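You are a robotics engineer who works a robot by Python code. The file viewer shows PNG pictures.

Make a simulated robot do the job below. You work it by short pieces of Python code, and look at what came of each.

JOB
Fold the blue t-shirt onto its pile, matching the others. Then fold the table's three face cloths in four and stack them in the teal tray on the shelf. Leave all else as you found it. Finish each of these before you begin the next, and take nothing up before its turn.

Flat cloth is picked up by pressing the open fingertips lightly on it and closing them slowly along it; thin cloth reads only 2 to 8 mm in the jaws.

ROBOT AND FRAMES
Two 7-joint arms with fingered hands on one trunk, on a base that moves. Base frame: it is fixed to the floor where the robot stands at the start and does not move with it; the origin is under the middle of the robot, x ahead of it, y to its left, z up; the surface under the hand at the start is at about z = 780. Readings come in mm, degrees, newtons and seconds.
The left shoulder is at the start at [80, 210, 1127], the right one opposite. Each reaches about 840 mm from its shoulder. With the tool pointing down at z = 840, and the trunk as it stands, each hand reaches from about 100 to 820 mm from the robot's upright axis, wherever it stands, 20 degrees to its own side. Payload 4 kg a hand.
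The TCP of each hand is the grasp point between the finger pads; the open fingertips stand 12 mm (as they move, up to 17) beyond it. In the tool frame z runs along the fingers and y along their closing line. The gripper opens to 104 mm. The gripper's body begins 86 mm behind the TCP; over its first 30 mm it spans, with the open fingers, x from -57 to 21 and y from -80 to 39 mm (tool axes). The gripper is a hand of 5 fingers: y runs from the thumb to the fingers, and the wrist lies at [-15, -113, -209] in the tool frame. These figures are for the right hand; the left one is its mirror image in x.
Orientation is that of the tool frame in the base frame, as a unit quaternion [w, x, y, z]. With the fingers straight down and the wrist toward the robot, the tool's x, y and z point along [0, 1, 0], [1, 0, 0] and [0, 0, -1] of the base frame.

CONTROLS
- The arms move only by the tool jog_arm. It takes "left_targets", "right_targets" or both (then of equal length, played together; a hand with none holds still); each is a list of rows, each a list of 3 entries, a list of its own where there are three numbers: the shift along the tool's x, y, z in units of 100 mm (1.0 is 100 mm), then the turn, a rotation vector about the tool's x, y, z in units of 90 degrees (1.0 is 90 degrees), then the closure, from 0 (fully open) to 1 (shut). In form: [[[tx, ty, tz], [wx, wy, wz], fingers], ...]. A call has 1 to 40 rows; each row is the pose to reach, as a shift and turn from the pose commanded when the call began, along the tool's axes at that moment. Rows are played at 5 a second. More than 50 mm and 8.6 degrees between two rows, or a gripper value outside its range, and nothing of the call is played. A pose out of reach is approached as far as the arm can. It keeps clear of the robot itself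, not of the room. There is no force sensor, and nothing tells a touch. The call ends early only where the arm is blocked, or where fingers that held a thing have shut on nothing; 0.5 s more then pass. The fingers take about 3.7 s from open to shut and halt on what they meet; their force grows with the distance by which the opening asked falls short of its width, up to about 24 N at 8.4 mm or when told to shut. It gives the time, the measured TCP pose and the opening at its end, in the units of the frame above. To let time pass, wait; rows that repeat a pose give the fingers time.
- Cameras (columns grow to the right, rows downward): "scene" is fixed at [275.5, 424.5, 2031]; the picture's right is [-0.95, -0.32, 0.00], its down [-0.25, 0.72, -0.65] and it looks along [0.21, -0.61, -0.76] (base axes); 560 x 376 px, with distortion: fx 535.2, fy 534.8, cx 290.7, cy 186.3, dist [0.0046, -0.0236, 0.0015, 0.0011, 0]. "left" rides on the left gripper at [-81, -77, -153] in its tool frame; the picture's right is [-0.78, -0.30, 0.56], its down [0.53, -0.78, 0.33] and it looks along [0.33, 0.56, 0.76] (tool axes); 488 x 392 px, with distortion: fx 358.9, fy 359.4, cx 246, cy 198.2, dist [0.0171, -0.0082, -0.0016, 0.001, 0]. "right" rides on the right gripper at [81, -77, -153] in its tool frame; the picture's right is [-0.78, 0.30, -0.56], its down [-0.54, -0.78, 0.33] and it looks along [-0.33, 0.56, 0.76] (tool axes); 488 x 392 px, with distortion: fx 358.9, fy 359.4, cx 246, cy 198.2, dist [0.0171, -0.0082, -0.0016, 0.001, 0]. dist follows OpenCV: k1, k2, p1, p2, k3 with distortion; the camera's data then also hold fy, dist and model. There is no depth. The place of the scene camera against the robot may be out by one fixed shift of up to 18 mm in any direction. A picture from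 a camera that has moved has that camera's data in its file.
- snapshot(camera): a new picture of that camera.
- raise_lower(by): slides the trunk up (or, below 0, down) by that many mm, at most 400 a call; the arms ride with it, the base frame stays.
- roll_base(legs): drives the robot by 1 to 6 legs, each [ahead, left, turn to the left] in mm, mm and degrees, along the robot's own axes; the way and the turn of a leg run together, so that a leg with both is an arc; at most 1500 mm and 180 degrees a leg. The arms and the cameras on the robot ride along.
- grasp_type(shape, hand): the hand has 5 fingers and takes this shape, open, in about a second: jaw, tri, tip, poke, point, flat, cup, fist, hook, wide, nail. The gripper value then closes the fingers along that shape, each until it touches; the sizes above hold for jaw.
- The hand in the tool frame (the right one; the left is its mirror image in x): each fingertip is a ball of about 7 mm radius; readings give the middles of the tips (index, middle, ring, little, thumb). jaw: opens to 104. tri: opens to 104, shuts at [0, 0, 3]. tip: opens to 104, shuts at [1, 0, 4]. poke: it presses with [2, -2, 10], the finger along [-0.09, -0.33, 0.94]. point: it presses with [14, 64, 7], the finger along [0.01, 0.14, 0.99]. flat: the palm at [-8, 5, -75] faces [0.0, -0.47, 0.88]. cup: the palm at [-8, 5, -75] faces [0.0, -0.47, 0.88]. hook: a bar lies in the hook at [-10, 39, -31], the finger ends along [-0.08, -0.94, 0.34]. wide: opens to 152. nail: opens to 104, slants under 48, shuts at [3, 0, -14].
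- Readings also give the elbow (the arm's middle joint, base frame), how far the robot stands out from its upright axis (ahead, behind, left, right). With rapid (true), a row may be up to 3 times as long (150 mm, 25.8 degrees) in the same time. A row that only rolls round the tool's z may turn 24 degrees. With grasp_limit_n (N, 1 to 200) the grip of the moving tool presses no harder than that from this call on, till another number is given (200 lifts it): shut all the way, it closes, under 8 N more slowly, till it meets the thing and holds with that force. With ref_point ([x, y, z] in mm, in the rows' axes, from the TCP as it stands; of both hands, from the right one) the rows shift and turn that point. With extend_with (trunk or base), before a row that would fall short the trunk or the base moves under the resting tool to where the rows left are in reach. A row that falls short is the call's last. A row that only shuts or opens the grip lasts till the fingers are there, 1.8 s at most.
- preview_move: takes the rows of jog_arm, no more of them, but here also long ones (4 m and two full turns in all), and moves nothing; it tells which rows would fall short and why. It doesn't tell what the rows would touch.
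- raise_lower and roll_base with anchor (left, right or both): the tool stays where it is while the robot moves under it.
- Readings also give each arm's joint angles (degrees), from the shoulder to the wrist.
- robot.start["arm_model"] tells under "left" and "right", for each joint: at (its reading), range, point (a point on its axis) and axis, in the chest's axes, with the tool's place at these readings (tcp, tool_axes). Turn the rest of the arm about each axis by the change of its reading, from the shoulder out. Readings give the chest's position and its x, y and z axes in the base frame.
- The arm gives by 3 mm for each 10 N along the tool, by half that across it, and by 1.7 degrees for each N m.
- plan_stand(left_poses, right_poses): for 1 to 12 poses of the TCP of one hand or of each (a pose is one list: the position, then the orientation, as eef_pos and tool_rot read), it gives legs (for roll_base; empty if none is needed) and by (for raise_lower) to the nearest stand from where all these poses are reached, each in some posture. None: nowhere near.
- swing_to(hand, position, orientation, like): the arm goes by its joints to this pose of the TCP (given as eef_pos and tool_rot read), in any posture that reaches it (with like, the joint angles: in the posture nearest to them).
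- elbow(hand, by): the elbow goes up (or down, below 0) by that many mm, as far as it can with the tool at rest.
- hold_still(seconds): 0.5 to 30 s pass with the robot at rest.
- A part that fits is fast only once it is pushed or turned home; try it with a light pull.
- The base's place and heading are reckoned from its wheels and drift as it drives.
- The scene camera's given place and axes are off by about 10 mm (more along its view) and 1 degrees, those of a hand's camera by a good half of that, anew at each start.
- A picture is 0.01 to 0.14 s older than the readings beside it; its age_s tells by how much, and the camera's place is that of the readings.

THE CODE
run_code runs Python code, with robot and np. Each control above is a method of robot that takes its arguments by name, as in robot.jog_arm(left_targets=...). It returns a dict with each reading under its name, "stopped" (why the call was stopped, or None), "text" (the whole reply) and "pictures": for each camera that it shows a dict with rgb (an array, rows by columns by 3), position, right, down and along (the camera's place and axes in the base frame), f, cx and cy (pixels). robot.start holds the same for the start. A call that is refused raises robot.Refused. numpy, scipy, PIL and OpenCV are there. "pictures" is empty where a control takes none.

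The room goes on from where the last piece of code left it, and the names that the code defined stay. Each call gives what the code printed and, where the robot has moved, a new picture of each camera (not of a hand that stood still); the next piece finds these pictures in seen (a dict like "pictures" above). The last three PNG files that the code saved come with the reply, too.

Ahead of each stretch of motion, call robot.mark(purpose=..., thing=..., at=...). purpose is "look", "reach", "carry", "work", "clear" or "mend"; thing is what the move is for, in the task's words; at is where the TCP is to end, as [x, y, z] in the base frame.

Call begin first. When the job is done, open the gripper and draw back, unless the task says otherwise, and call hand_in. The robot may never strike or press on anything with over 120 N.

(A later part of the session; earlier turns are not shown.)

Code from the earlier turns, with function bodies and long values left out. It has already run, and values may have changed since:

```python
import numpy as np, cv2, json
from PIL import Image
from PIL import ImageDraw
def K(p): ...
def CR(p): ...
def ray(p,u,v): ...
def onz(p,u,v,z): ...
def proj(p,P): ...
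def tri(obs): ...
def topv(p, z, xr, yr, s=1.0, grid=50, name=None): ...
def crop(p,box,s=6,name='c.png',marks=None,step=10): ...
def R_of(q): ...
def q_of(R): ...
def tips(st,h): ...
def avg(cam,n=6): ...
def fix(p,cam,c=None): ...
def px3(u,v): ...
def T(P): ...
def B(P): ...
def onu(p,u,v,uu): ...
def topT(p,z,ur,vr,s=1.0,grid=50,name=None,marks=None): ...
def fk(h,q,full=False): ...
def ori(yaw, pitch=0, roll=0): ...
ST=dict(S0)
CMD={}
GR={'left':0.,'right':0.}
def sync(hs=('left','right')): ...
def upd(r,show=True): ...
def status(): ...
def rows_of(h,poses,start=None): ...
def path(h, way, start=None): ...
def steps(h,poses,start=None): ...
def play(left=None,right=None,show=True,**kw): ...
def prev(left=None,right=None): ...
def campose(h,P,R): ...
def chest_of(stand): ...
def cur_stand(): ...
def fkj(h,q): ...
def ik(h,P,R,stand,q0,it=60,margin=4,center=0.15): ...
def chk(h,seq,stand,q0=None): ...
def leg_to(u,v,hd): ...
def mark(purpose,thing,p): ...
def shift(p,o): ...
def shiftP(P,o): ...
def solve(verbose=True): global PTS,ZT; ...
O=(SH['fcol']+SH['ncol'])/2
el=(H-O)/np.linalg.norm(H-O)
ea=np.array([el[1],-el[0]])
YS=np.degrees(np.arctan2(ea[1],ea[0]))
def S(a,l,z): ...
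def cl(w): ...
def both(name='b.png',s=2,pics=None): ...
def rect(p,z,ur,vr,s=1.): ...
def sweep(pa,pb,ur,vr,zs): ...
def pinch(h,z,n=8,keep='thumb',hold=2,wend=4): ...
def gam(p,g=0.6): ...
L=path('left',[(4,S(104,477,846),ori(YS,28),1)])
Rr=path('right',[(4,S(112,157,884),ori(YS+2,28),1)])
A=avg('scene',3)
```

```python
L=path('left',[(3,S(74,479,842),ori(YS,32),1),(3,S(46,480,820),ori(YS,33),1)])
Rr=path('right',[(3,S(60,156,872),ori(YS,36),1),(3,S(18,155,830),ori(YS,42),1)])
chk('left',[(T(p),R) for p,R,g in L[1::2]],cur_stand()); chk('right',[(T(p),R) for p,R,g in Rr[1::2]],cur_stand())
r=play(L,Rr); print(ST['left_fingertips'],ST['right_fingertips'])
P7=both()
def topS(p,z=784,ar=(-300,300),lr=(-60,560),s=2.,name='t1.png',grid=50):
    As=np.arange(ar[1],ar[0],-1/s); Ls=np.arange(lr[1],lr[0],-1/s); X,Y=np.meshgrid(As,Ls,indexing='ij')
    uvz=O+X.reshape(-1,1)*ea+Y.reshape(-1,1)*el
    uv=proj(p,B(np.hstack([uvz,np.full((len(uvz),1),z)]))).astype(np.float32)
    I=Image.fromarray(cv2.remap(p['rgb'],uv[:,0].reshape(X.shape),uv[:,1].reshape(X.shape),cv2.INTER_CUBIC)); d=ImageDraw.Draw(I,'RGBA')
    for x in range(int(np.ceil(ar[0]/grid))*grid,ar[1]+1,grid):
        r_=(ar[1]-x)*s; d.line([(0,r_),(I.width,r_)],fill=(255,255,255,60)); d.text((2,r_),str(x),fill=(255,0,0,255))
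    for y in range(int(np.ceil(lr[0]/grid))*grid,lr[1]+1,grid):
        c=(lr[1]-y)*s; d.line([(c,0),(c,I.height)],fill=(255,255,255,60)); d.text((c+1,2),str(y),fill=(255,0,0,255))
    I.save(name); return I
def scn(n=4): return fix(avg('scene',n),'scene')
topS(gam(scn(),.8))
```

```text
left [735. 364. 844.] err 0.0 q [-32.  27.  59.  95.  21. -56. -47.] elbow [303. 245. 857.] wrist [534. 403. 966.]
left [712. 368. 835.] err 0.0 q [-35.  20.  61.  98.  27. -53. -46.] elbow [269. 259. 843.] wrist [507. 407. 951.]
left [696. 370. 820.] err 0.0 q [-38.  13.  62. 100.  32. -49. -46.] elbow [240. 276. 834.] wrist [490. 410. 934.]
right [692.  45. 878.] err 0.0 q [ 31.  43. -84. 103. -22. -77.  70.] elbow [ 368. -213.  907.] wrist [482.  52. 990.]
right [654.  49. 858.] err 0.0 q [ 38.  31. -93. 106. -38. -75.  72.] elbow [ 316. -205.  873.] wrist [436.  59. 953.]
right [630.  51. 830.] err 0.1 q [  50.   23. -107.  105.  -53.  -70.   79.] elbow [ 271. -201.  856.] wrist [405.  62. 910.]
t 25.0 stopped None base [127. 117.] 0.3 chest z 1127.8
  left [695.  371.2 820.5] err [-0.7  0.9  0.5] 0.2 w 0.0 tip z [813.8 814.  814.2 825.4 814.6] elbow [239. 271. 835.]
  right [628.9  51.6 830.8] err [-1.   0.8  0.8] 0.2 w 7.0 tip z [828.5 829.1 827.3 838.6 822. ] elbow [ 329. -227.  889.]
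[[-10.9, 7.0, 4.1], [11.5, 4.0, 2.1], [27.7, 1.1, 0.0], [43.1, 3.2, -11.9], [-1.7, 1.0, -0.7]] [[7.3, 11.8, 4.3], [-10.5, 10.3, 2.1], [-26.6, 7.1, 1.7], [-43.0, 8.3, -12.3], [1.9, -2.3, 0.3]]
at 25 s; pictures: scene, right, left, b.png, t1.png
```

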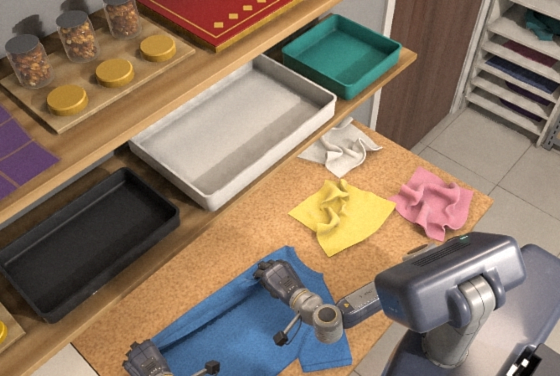

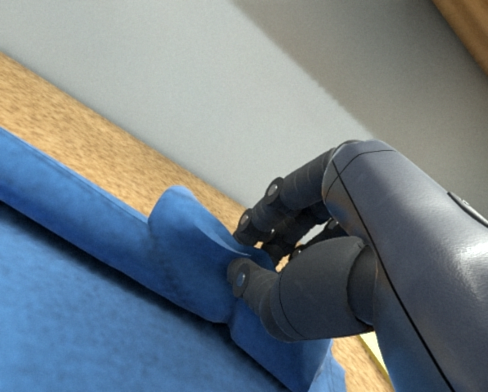

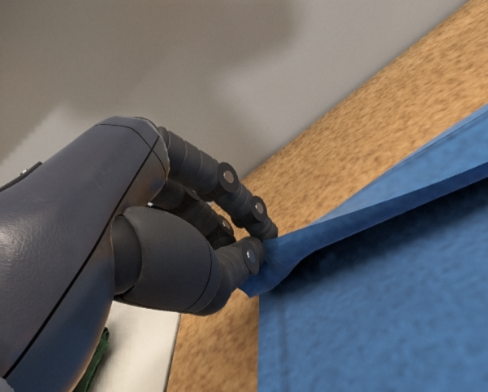

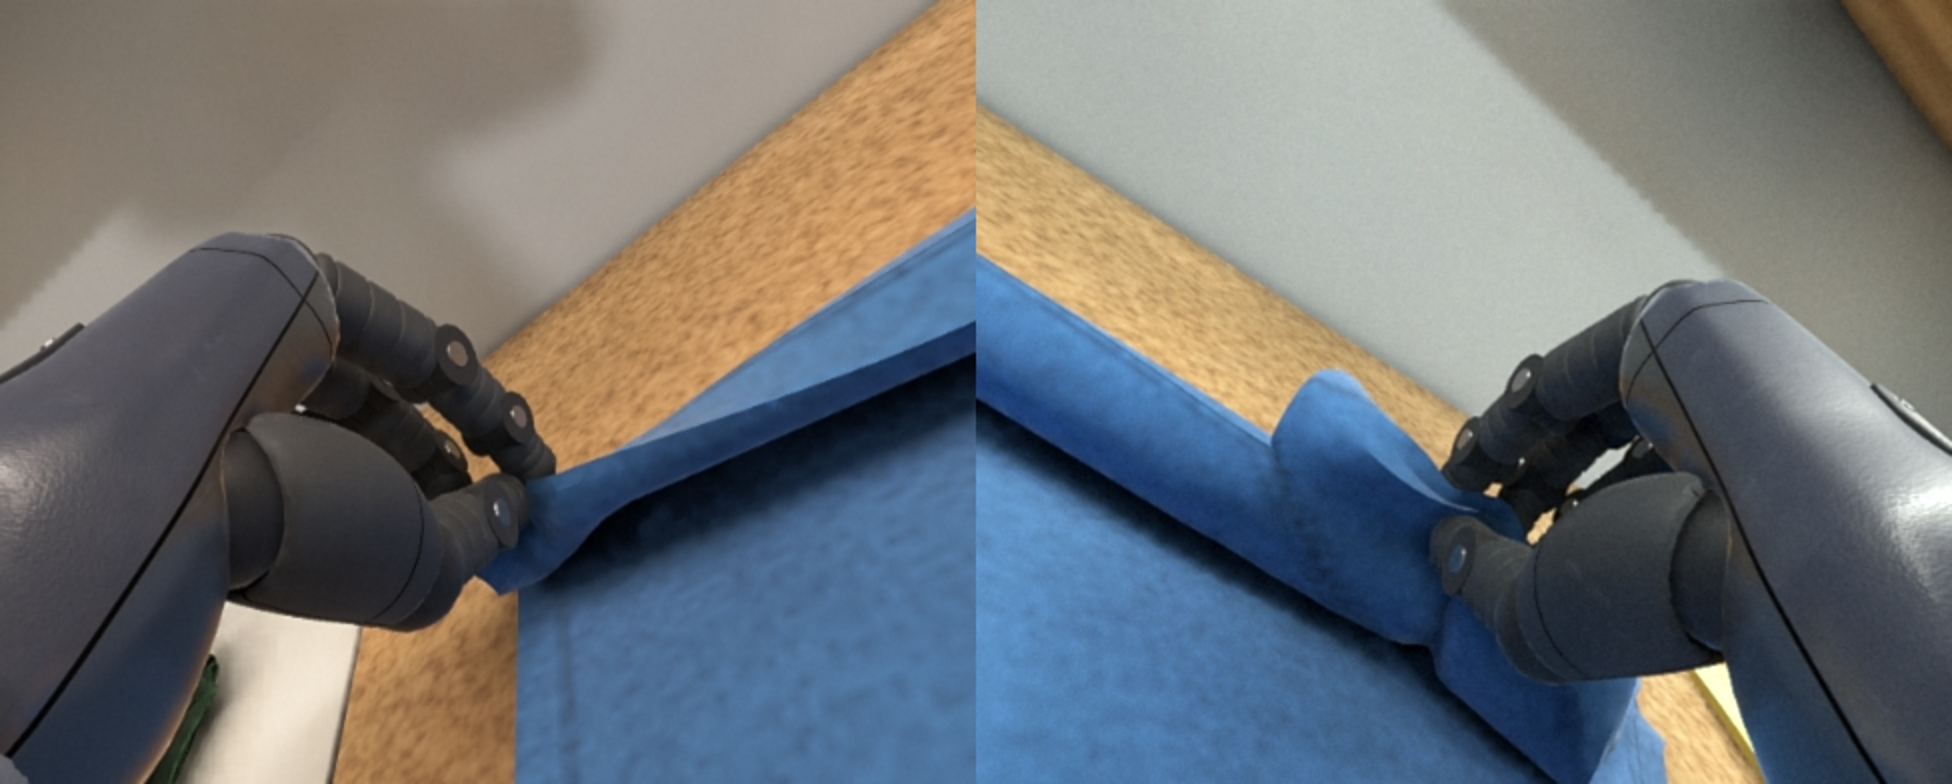

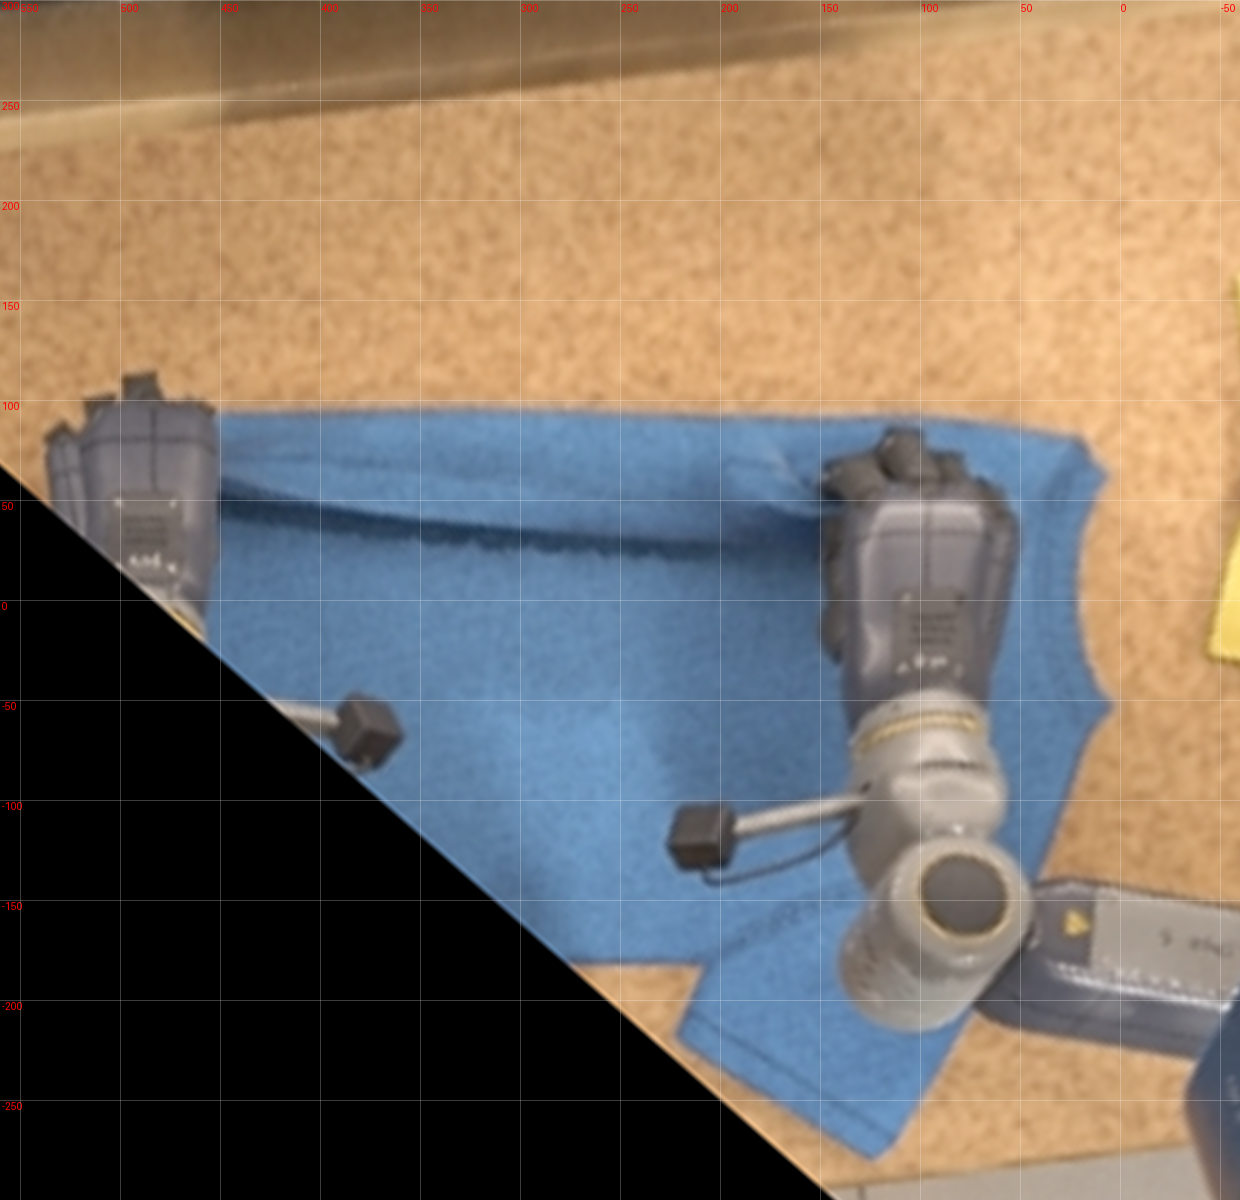

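```python
L=path('left',[(3,S(36,478,804),ori(YS,18),1),(6,S(20,478,802),ori(YS,6),cl(32))])
Rr=path('right',[(3,S(8,156,808),ori(YS,26),1),(6,S(-10,156,803),ori(YS,8),cl(36))])
r=play(L,Rr); print(ST['left_fingertips'],ST['right_fingertips'])
P8=both()
topS(gam(scn(),.8))
```

```text
t 27.3 stopped None base [127. 117.] 0.3 chest z 1127.1
  left [669.2 372.5 802.9] err [-0.6  1.2  0.9] 0.2 w 29.5 tip z [794.  794.  798.2 811.1 790.5] elbow [321. 238. 865.]
  right [600.9  56.2 803.8] err [-1.3  1.2  0.8] 0.3 w 35.1 tip z [797.3 796.7 800.3 812.7 790.6] elbow [ 351. -202.  888.]
[[-5.5, 23.1, 4.4], [11.7, 22.6, 4.4], [26.9, 22.7, 0.2], [42.8, 25.1, -12.5], [-0.2, -23.1, 2.9]] [[5.8, 25.2, 3.1], [-11.2, 25.7, 3.9], [-27.0, 24.2, 0.1], [-42.7, 26.8, -12.0], [-0.1, -26.1, 2.5]]
at 27 s; pictures: scene, right, left, b.png, t1.png
```

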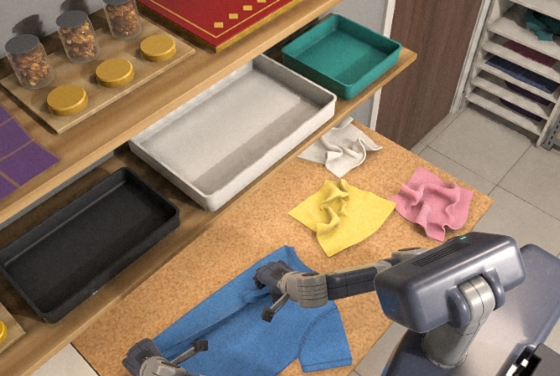

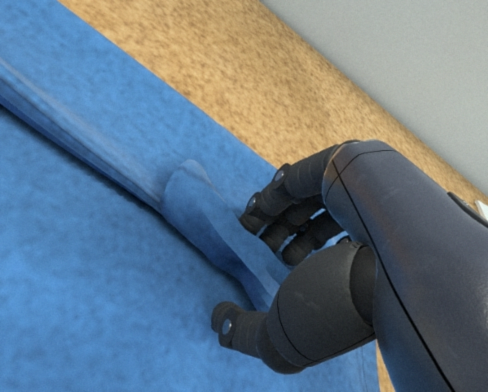

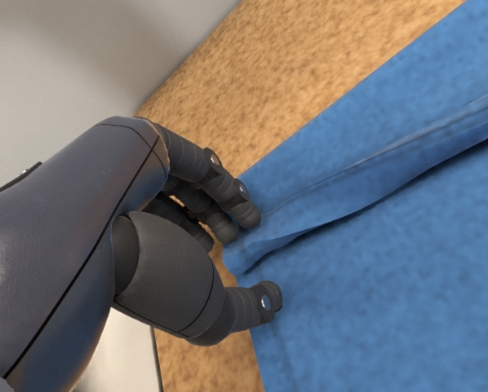

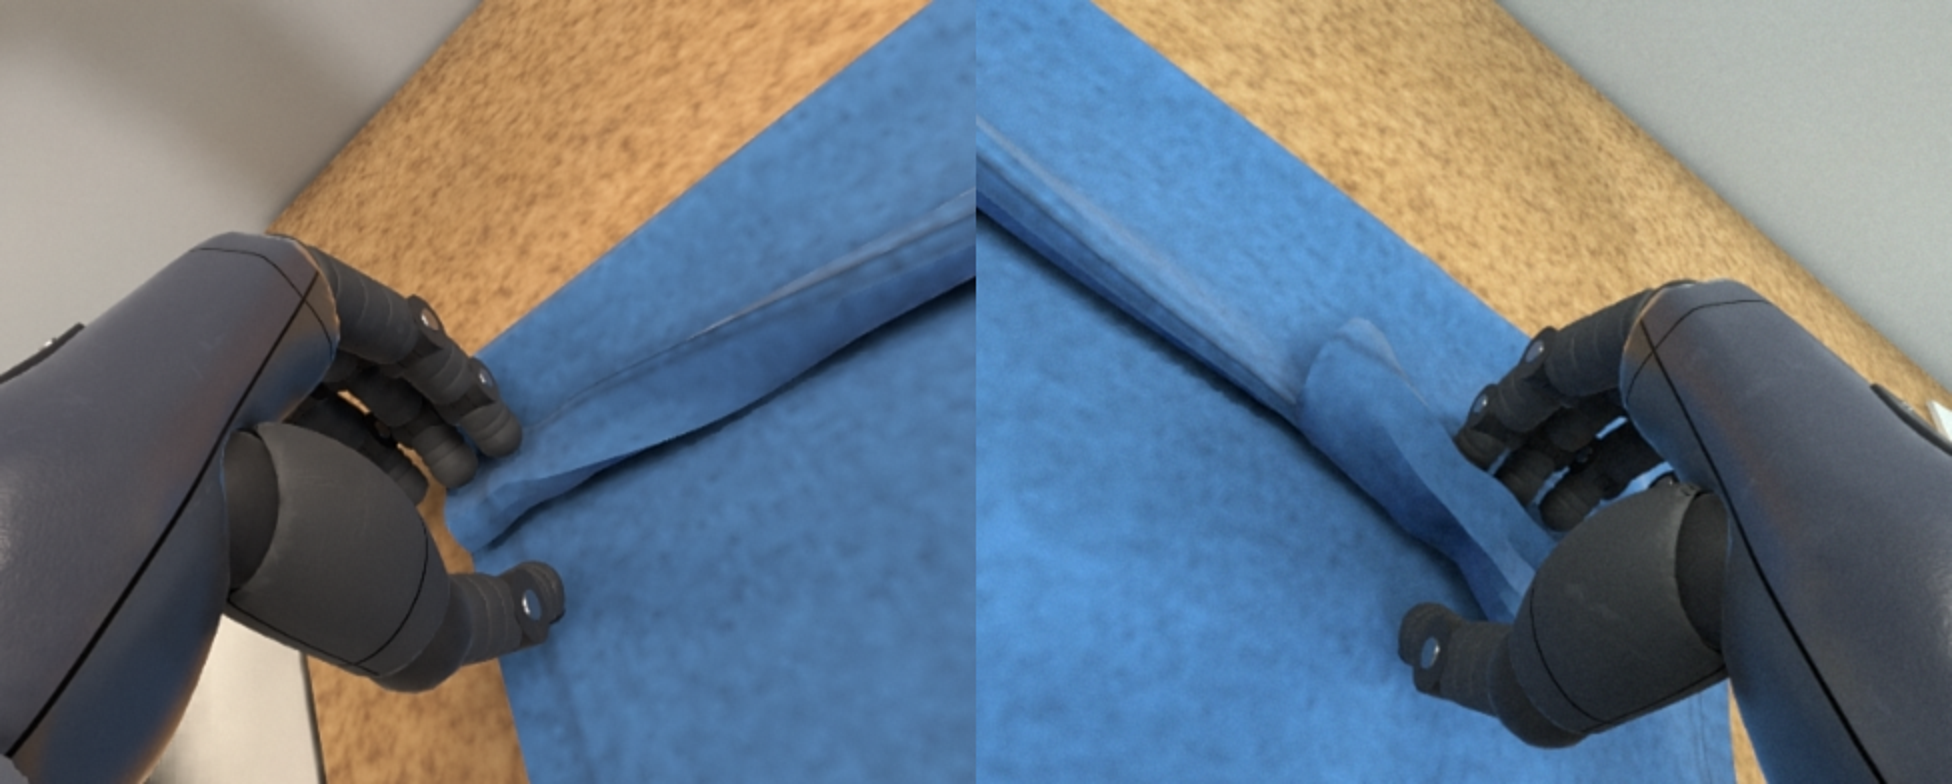

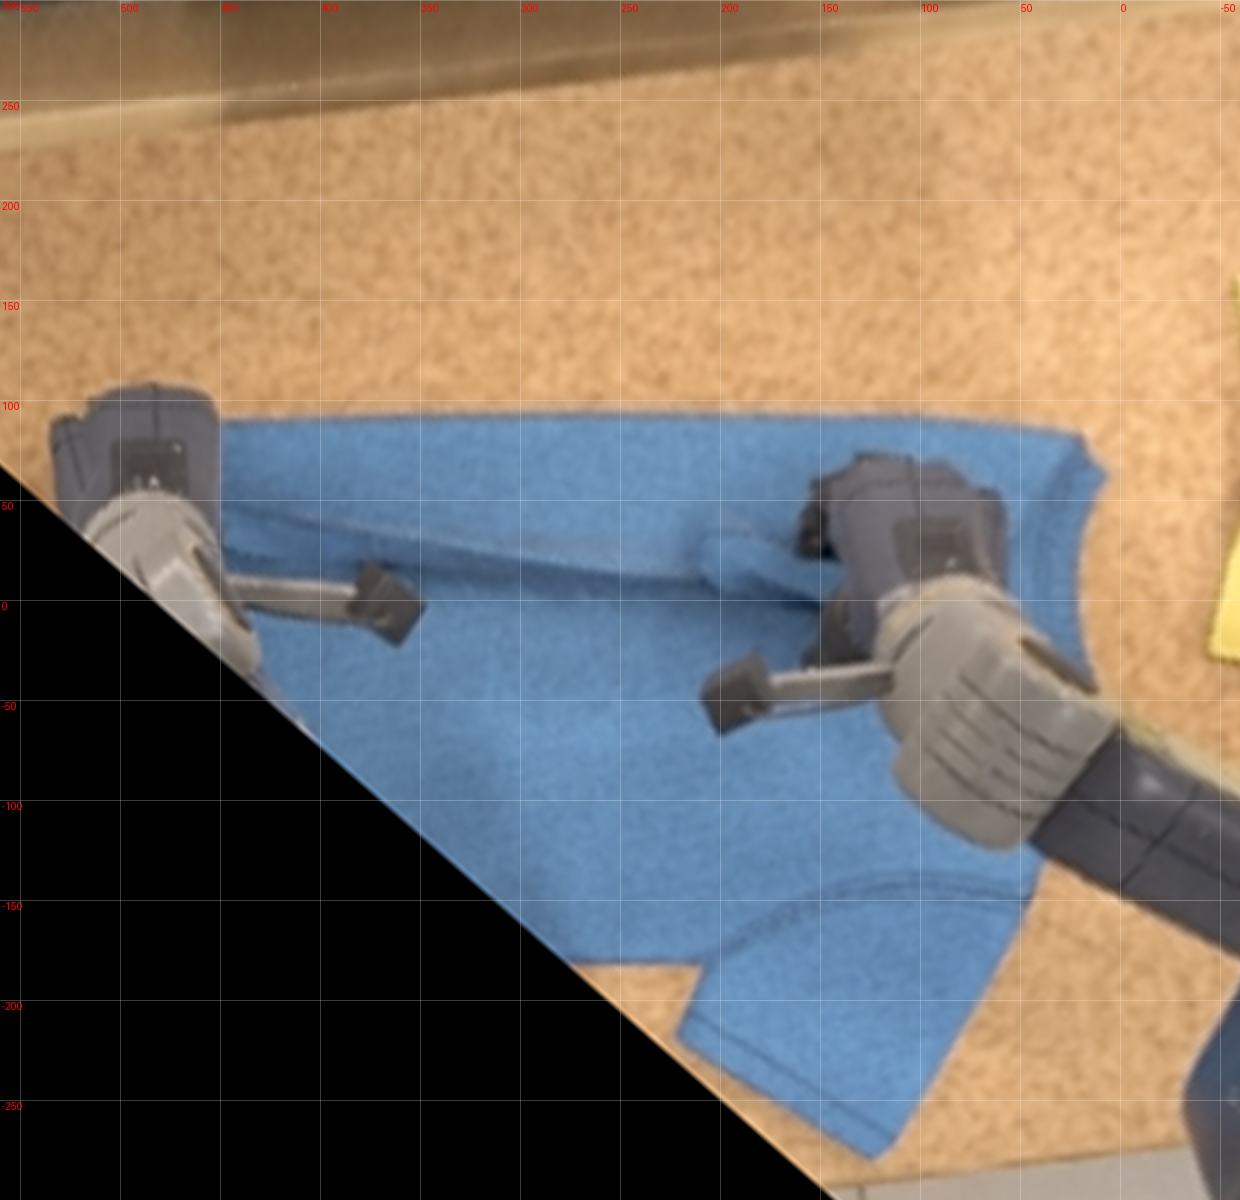

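```python
L=path('left',[(2,S(14,478,799),ori(YS,-1),cl(36)),(6,S(-42,478,798),ori(YS,-3),cl(50)),(4,S(-100,478,850),ori(YS,0),cl(60))])
Rr=path('right',[(2,S(-20,158,802),ori(YS,0),cl(40)),(7,S(-115,156,798),ori(YS,-3),cl(52)),(3,S(-150,156,850),ori(YS,0),cl(60))])
r=play(L,Rr)
P9=both()
topS(gam(scn(),.8))
```

```text
t 30.4 stopped None base [127. 118.] 0.3 chest z 1127.0
  left [549.8 386.3 850. ] err [-0.7  0.9  0. ] 0.4 w 60.3 tip z [839.2 838.5 842.7 854.3 840.3] elbow [297. 248. 853.]
  right [462.7  72.4 850.5] err [-0.5  0.9  0.5] 0.1 w 58.8 tip z [839.2 839.2 843.5 855.3 840.9] elbow [ 263. -107.  833.]
at 30 s; pictures: scene, right, left, b.png, t1.png
```

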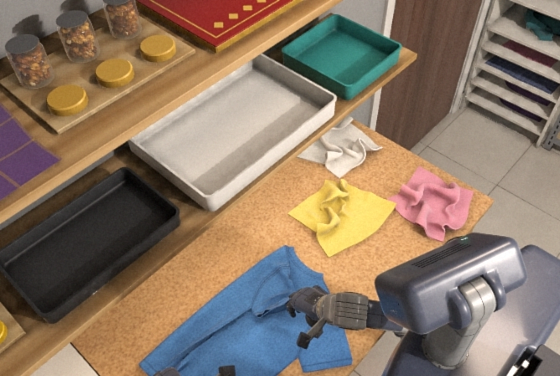

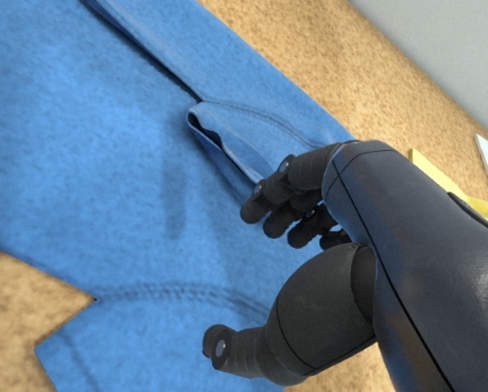

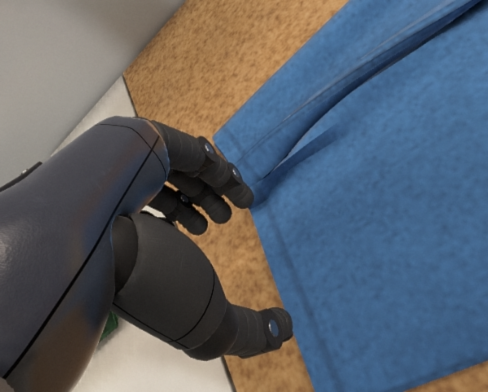

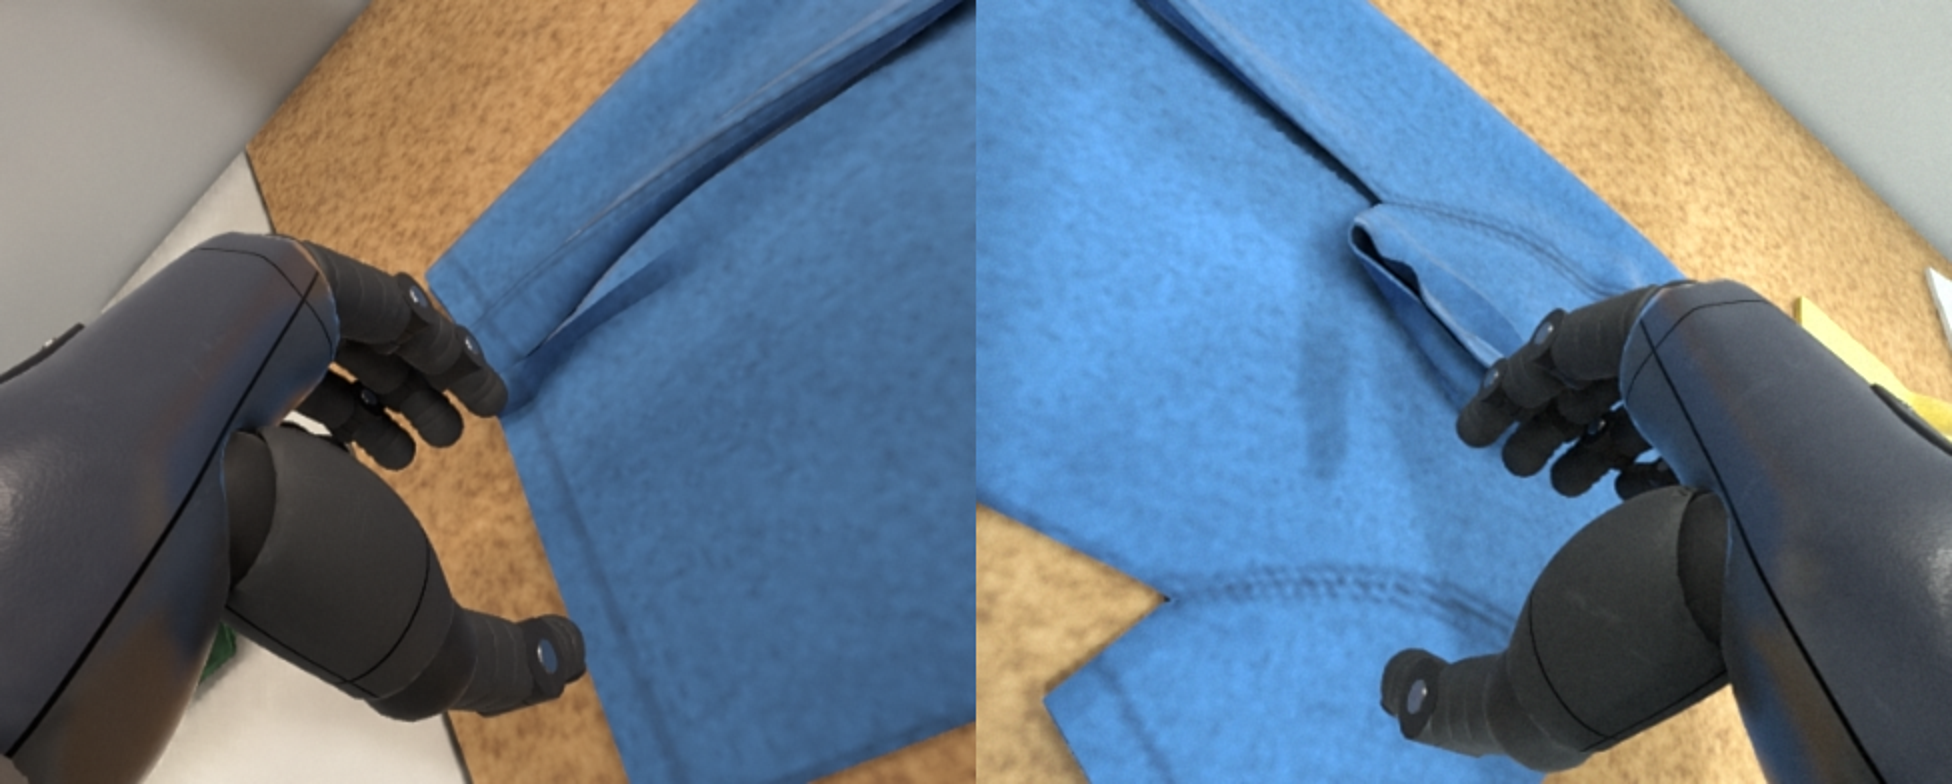

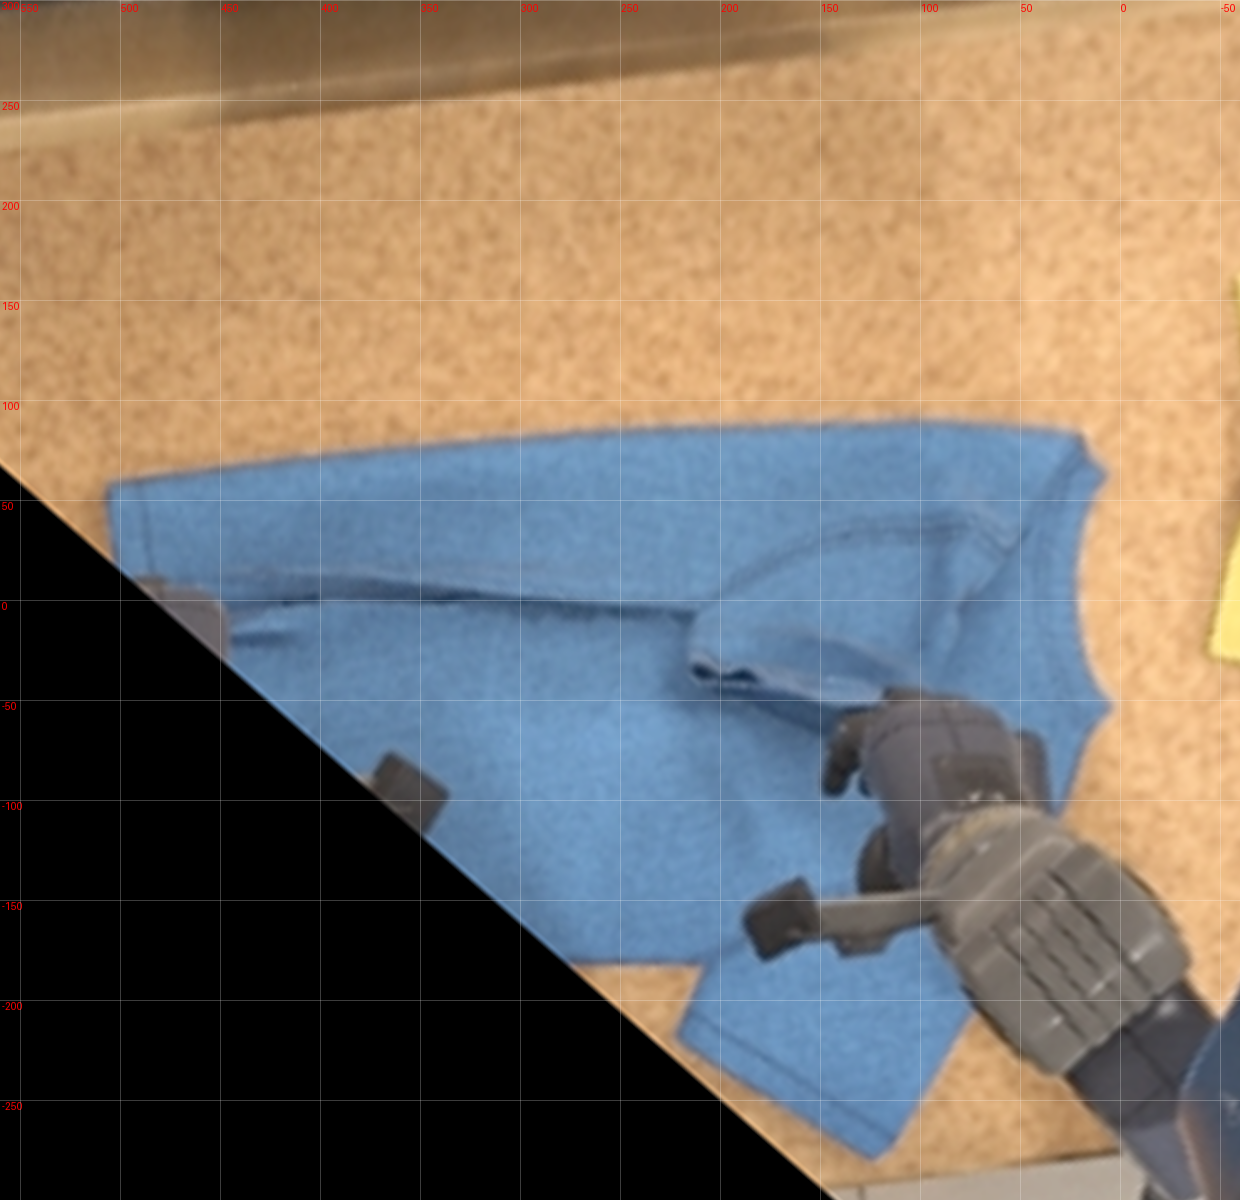

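```python
A={c:avg(c,5) for c in ('left','right')}
topS(gam(fix(A['left'],'left'),.75),785,(-230,130),(250,560),3.5,'t1.png')
topS(gam(fix(A['right'],'right'),.75),785,(-300,130),(-20,360),3,'t2.png')
```

```text
at 30 s; pictures: t1.png, t2.png
```

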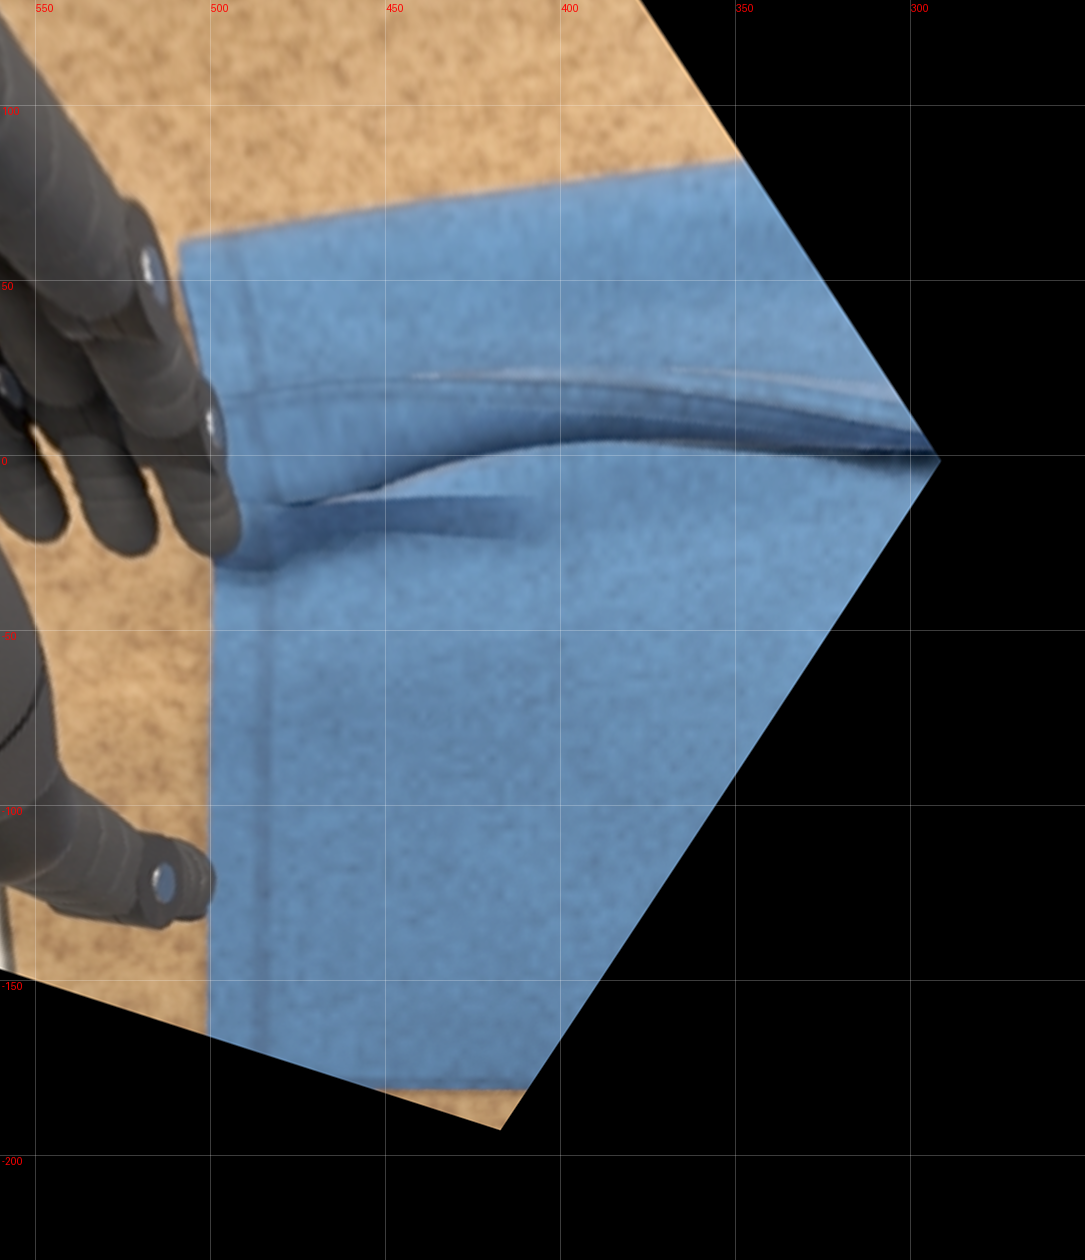

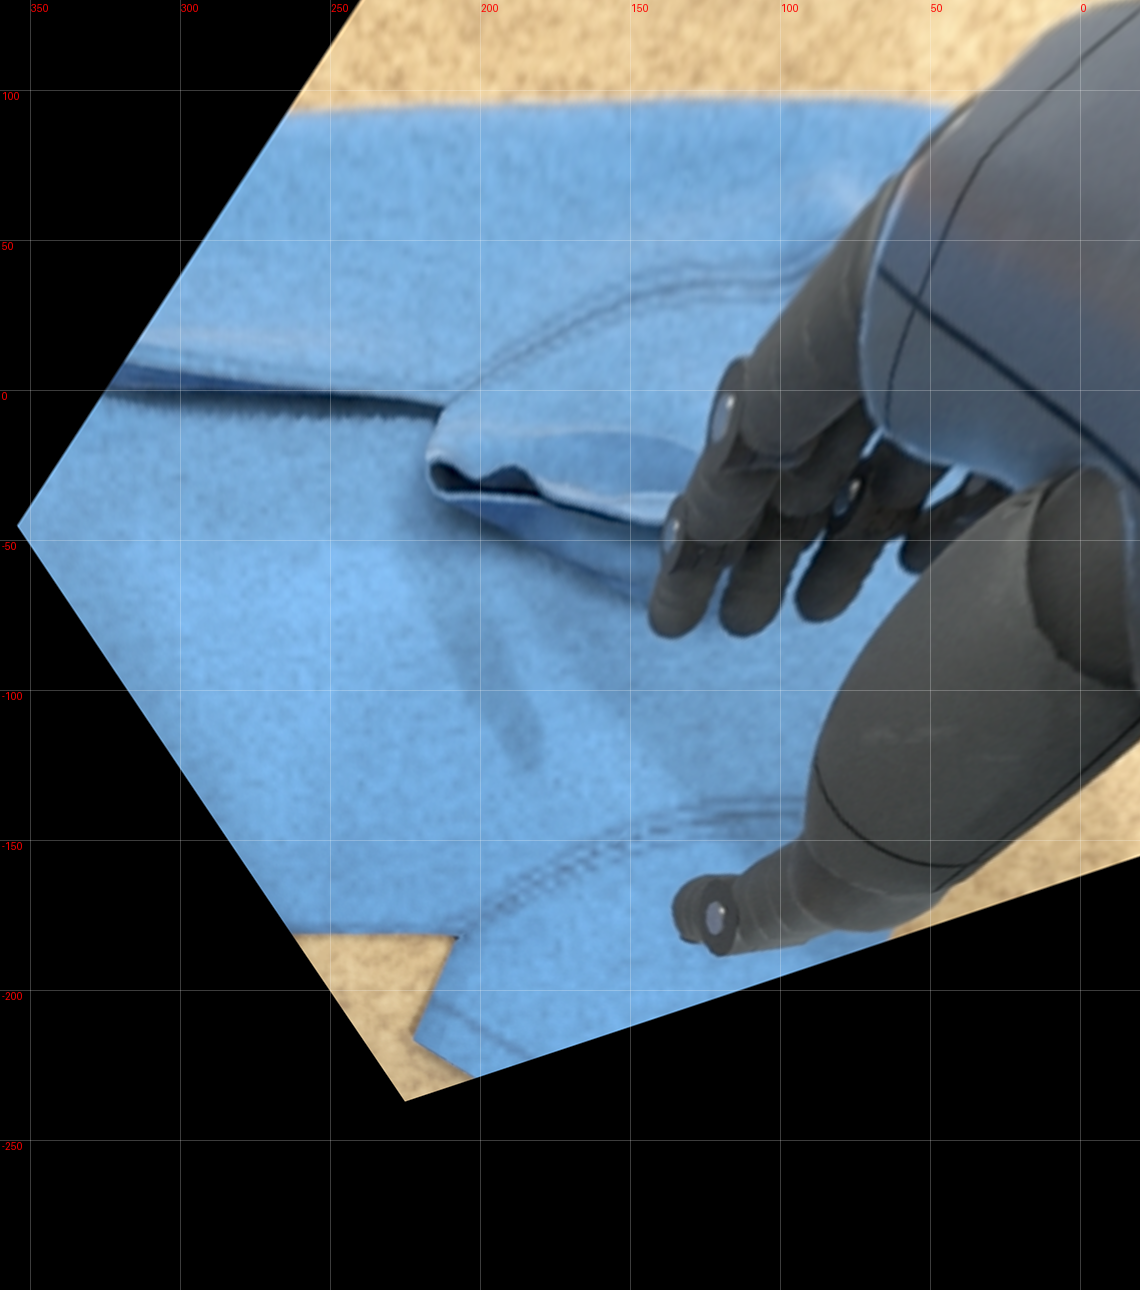

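```python
def by_tip(h,p,R,w,which='fingers'):
    # TCP (table frame) that puts the underside of that tip at table point p
    sx=-1 if h=='right' else 1
    loc=np.array([2.5*sx,w/2+7,4.]) if which=='fingers' else np.array([0,-(w/2+7),3.])
    return np.array(p,float)+[0,0,7]-T(R@loc)
R_=ori(YS,-12); w=60
mark('mend','blue t-shirt, far fold at the hem',by_tip('left',S(92,474,783),R_,w))
L=path('left',[(5,by_tip('left',S(26,474,815),R_,w),R_,GR['left']),(3,by_tip('left',S(30,474,782.5),R_,w),R_,GR['left'])])
L+=path('left',[(4,by_tip('left',S(60,473,782.5),R_,w),R_,GR['left'])],start=L[-1])
r=play(L)
A=avg('left',3); topS(gam(fix(A,'left'),.75),785,(-130,130),(250,560),3.5,'t1.png'); topS(gam(scn(),.8),name='t2.png')
```

```text
t 33.2 stopped None base [127. 118.] 0.3 chest z 1127.6
  left [672.2 364.2 802.9] err [-1.2  0.8  1.8] 0.0 w 60.1 tip z [784.7 783.9 788.1 799.1 800.9] elbow [378. 240. 900.]
  right [462.   73.  850.9] err [-1.2  1.5  0.9] 0.3 w 58.8 tip z [839.6 839.6 843.8 855.5 841.3] elbow [ 263. -107.  833.]
at 33 s; pictures: scene, left, t1.png, t2.png
```

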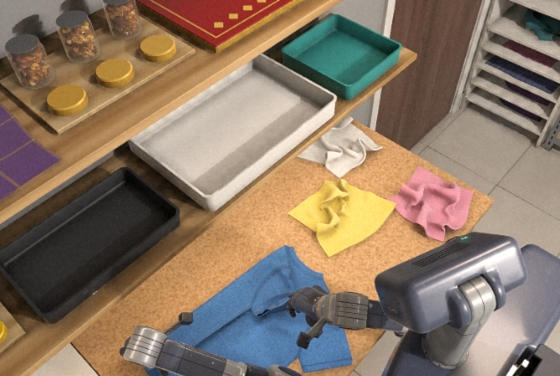

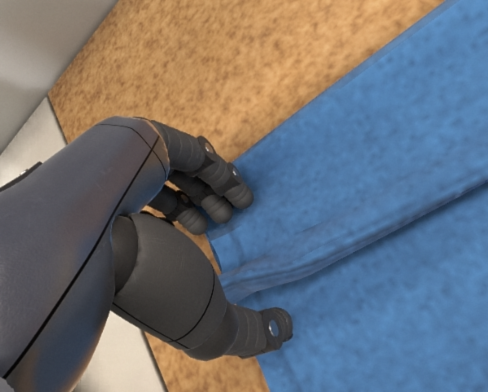

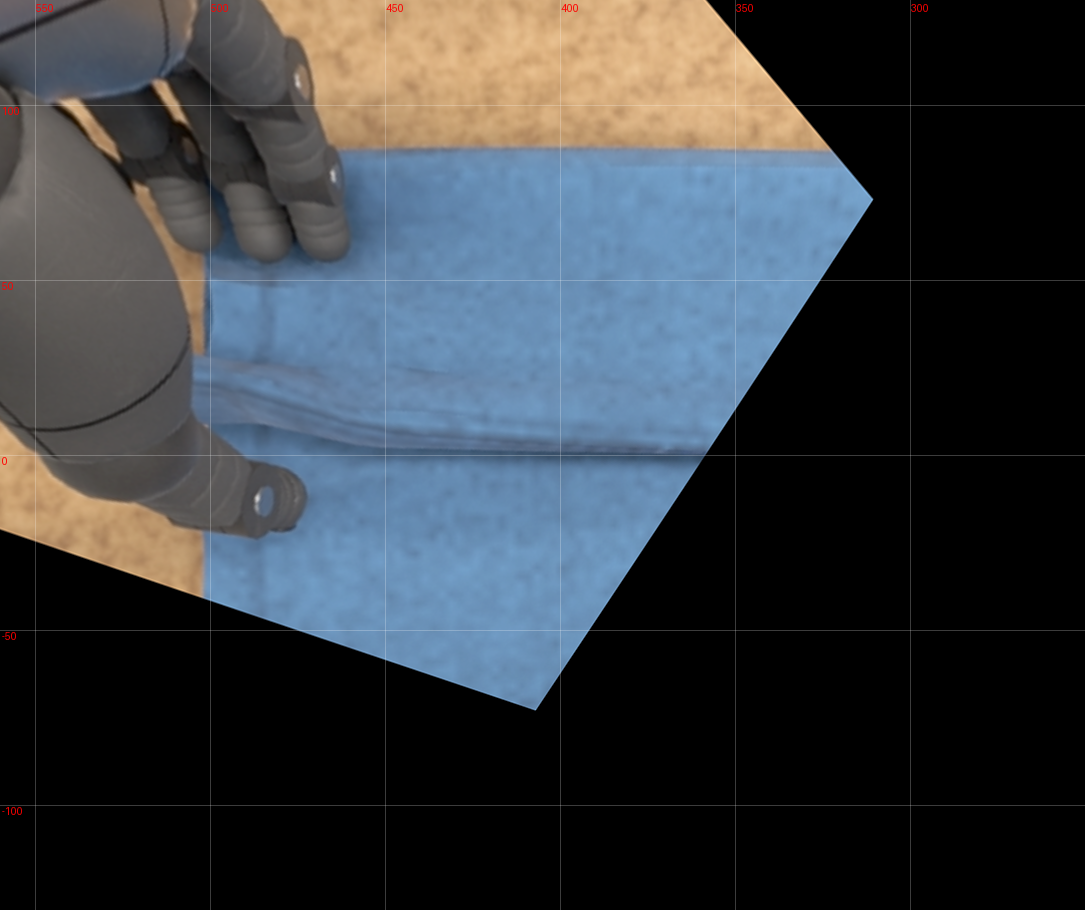

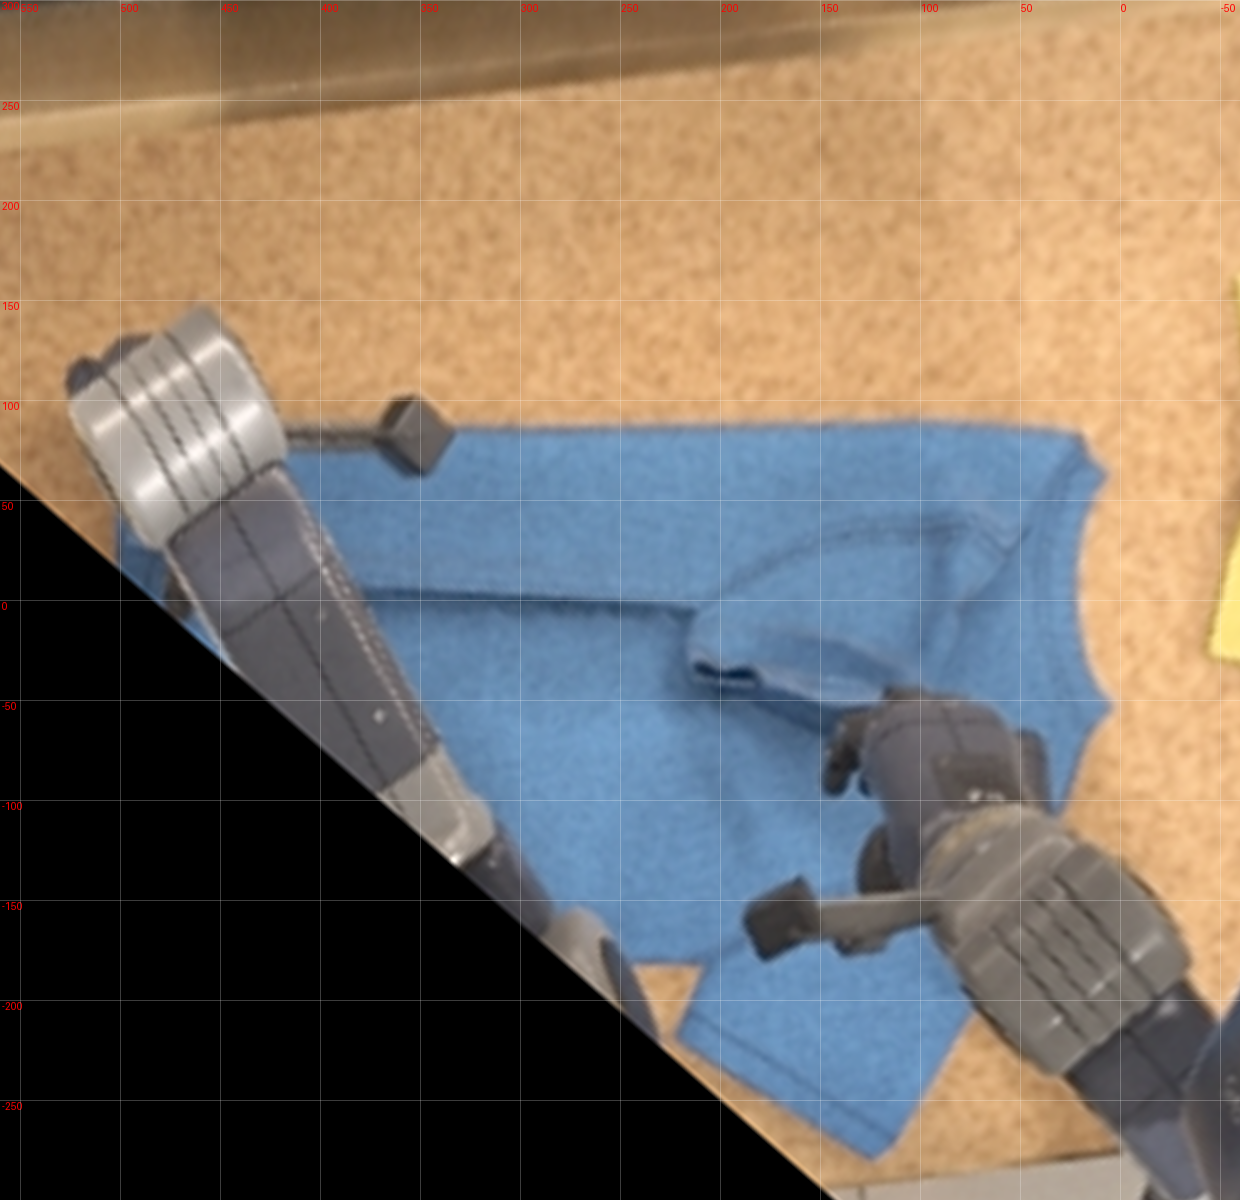

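```python
st=cur_stand(); print(st)
yl=YS-85; yr=YS+57
print('left'); q=chk('left',[(S(0,474,840),ori(YS-20)),(S(-100,470,840),ori(YS-55)),(S(-173,465,830),ori(yl)),(S(-173,465,791),ori(yl)),(S(-105,445,850),ori(yl,0,0)),(S(-36,445,803),ori(yl))],st)
print('right'); q=chk('right',[(S(-200,160,840),ori(25)),(S(-240,163,830),ori(yr)),(S(-240,163,791),ori(yr)),(S(-105,163,910),ori(75)),(S(30,163,806),ori(100))],st)
```

```text
(np.float64(124.87285087926105), np.float64(115.58516822363424), 0.3000000000000007, np.float64(1127.6))
left
left [649. 370. 840.] err 0.1 q [ -19.   41.   52.   95.   -1. -101.  -58.] elbow [374. 250. 894.] wrist [ 555.  434. 1049.]
left [550. 377. 840.] err 0.3 q [ 70.  42. -60. 100.  71. -95. -49.] elbow [251. 513. 897.] wrist [ 509.  485. 1049.]
left [477. 381. 830.] err 0.2 q [ 82.  57. -82. 101.  95. -94. -73.] elbow [217. 577. 962.] wrist [ 495.  494. 1039.]
left [477. 381. 791.] err 0.1 q [ 83.  58. -91.  99.  94. -86. -78.] elbow [209. 581. 968.] wrist [ 495.  494. 1000.]
left [542. 353. 850.] err 0.0 q [ 67.  68. -82.  91. 103. -85. -70.] elbow [ 290.  590. 1012.] wrist [ 560.  466. 1059.]
left [610. 345. 803.] err 0.0 q [ 54.  66. -82.  72. 101. -81. -78.] elbow [ 346.  560. 1005.] wrist [ 629.  458. 1012.]
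right
right [414.  81. 840.] err 0.2 q [ 13.  -9. -54. 138. -15. -95.   7.] elbow [143. -97. 834.] wrist [ 318.   20. 1049.]
right [375.  89. 830.] err 0.2 q [ 11. -18. -42. 140.   2. -92. -23.] elbow [ 96. -86. 847.] wrist [ 314.   -8. 1039.]
right [375.  89. 791.] err 0.1 q [ 10. -27. -36. 136.   3. -81. -31.] elbow [ 54. -80. 868.] wrist [ 314.   -8. 1000.]
right [509.  73. 910.] err 0.2 q [ 36.  50. -60. 114.  69. -92. -16.] elbow [ 374. -238.  927.] wrist [ 494.  -40. 1119.]
right [643.  57. 806.] err 0.0 q [ 24.  58. -61.  64.  83. -85. -70.] elbow [ 426. -208.  961.] wrist [ 677.  -52. 1015.]
at 33 s; pictures: none, as the robot has not moved
```

```python
yl=YS-88; yr=YS+57
L=path('left',[(2,T(CMD['left'][0])+[-3,0,28],ori(YS-8,-9),cl(56)),(11,S(-170,465,822),ori(yl,1),cl(44)),(3,S(-172,465,798),ori(yl,1),cl(44))])
Rr=path('right',[(13,S(-238,163,822),ori(yr,1),cl(54)),(3,S(-240,163,798),ori(yr,1),cl(54))])
print(steps('left',L),steps('right',Rr)); r=prev(L,Rr)
if 'every row' in r['text']:
    mark('reach','blue t-shirt, near hem corner and sleeve',S(-172,465,791))
    r=play(L,Rr); print(ST['left_joint angles'],ST['right_joint angles'])
    Pp=both()
    topS(gam(fix(Pp['left'],'left'),.75),783,(-230,30),(340,560),3.5,'t1.png'); topS(gam(fix(Pp['right'],'right'),.75),783,(-310,-50),(60,300),3.5,'t2.png')
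```

```text
(np.float64(25.2), np.float64(7.3)) (np.float64(10.7), np.float64(4.4))
every row is in reach
left fingertips at the last pose, as now bent (base frame): [[564.0, 140.0, 795.0], [579.0, 132.0, 795.0], [595.0, 125.0, 799.0], [607.0, 116.0, 811.0], [604.0, 204.0, 795.0]]
right fingertips at the last pose, as now bent (base frame): [[409.0, -38.0, 795.0], [418.0, -53.0, 795.0], [426.0, -68.0, 799.0], [434.0, -80.0, 811.0], [346.0, -78.0, 795.0]]
t 37.8 stopped None base [127. 117.] 0.3 chest z 1127.2
  left [477.2 381.8 798.3] err [-0.3  0.9  0.3] 0.2 w 43.8 tip z [787.6 787.9 792.3 805.1 787.8] elbow [227. 501. 884.]
  right [373.6  90.1 798.4] err [-1.   1.2  0.4] 0.1 w 54.1 tip z [788.4 788.  792.1 804.2 787.6] elbow [ 57. -96. 865.]
[75.9, 37.4, -65.3, 97.6, 77.0, -110.2, -81.6] [3.9, -26.0, -32.2, 137.3, 3.8, -80.5, -28.0]
at 38 s; pictures: scene, right, left, b.png, t1.png, t2.png
```

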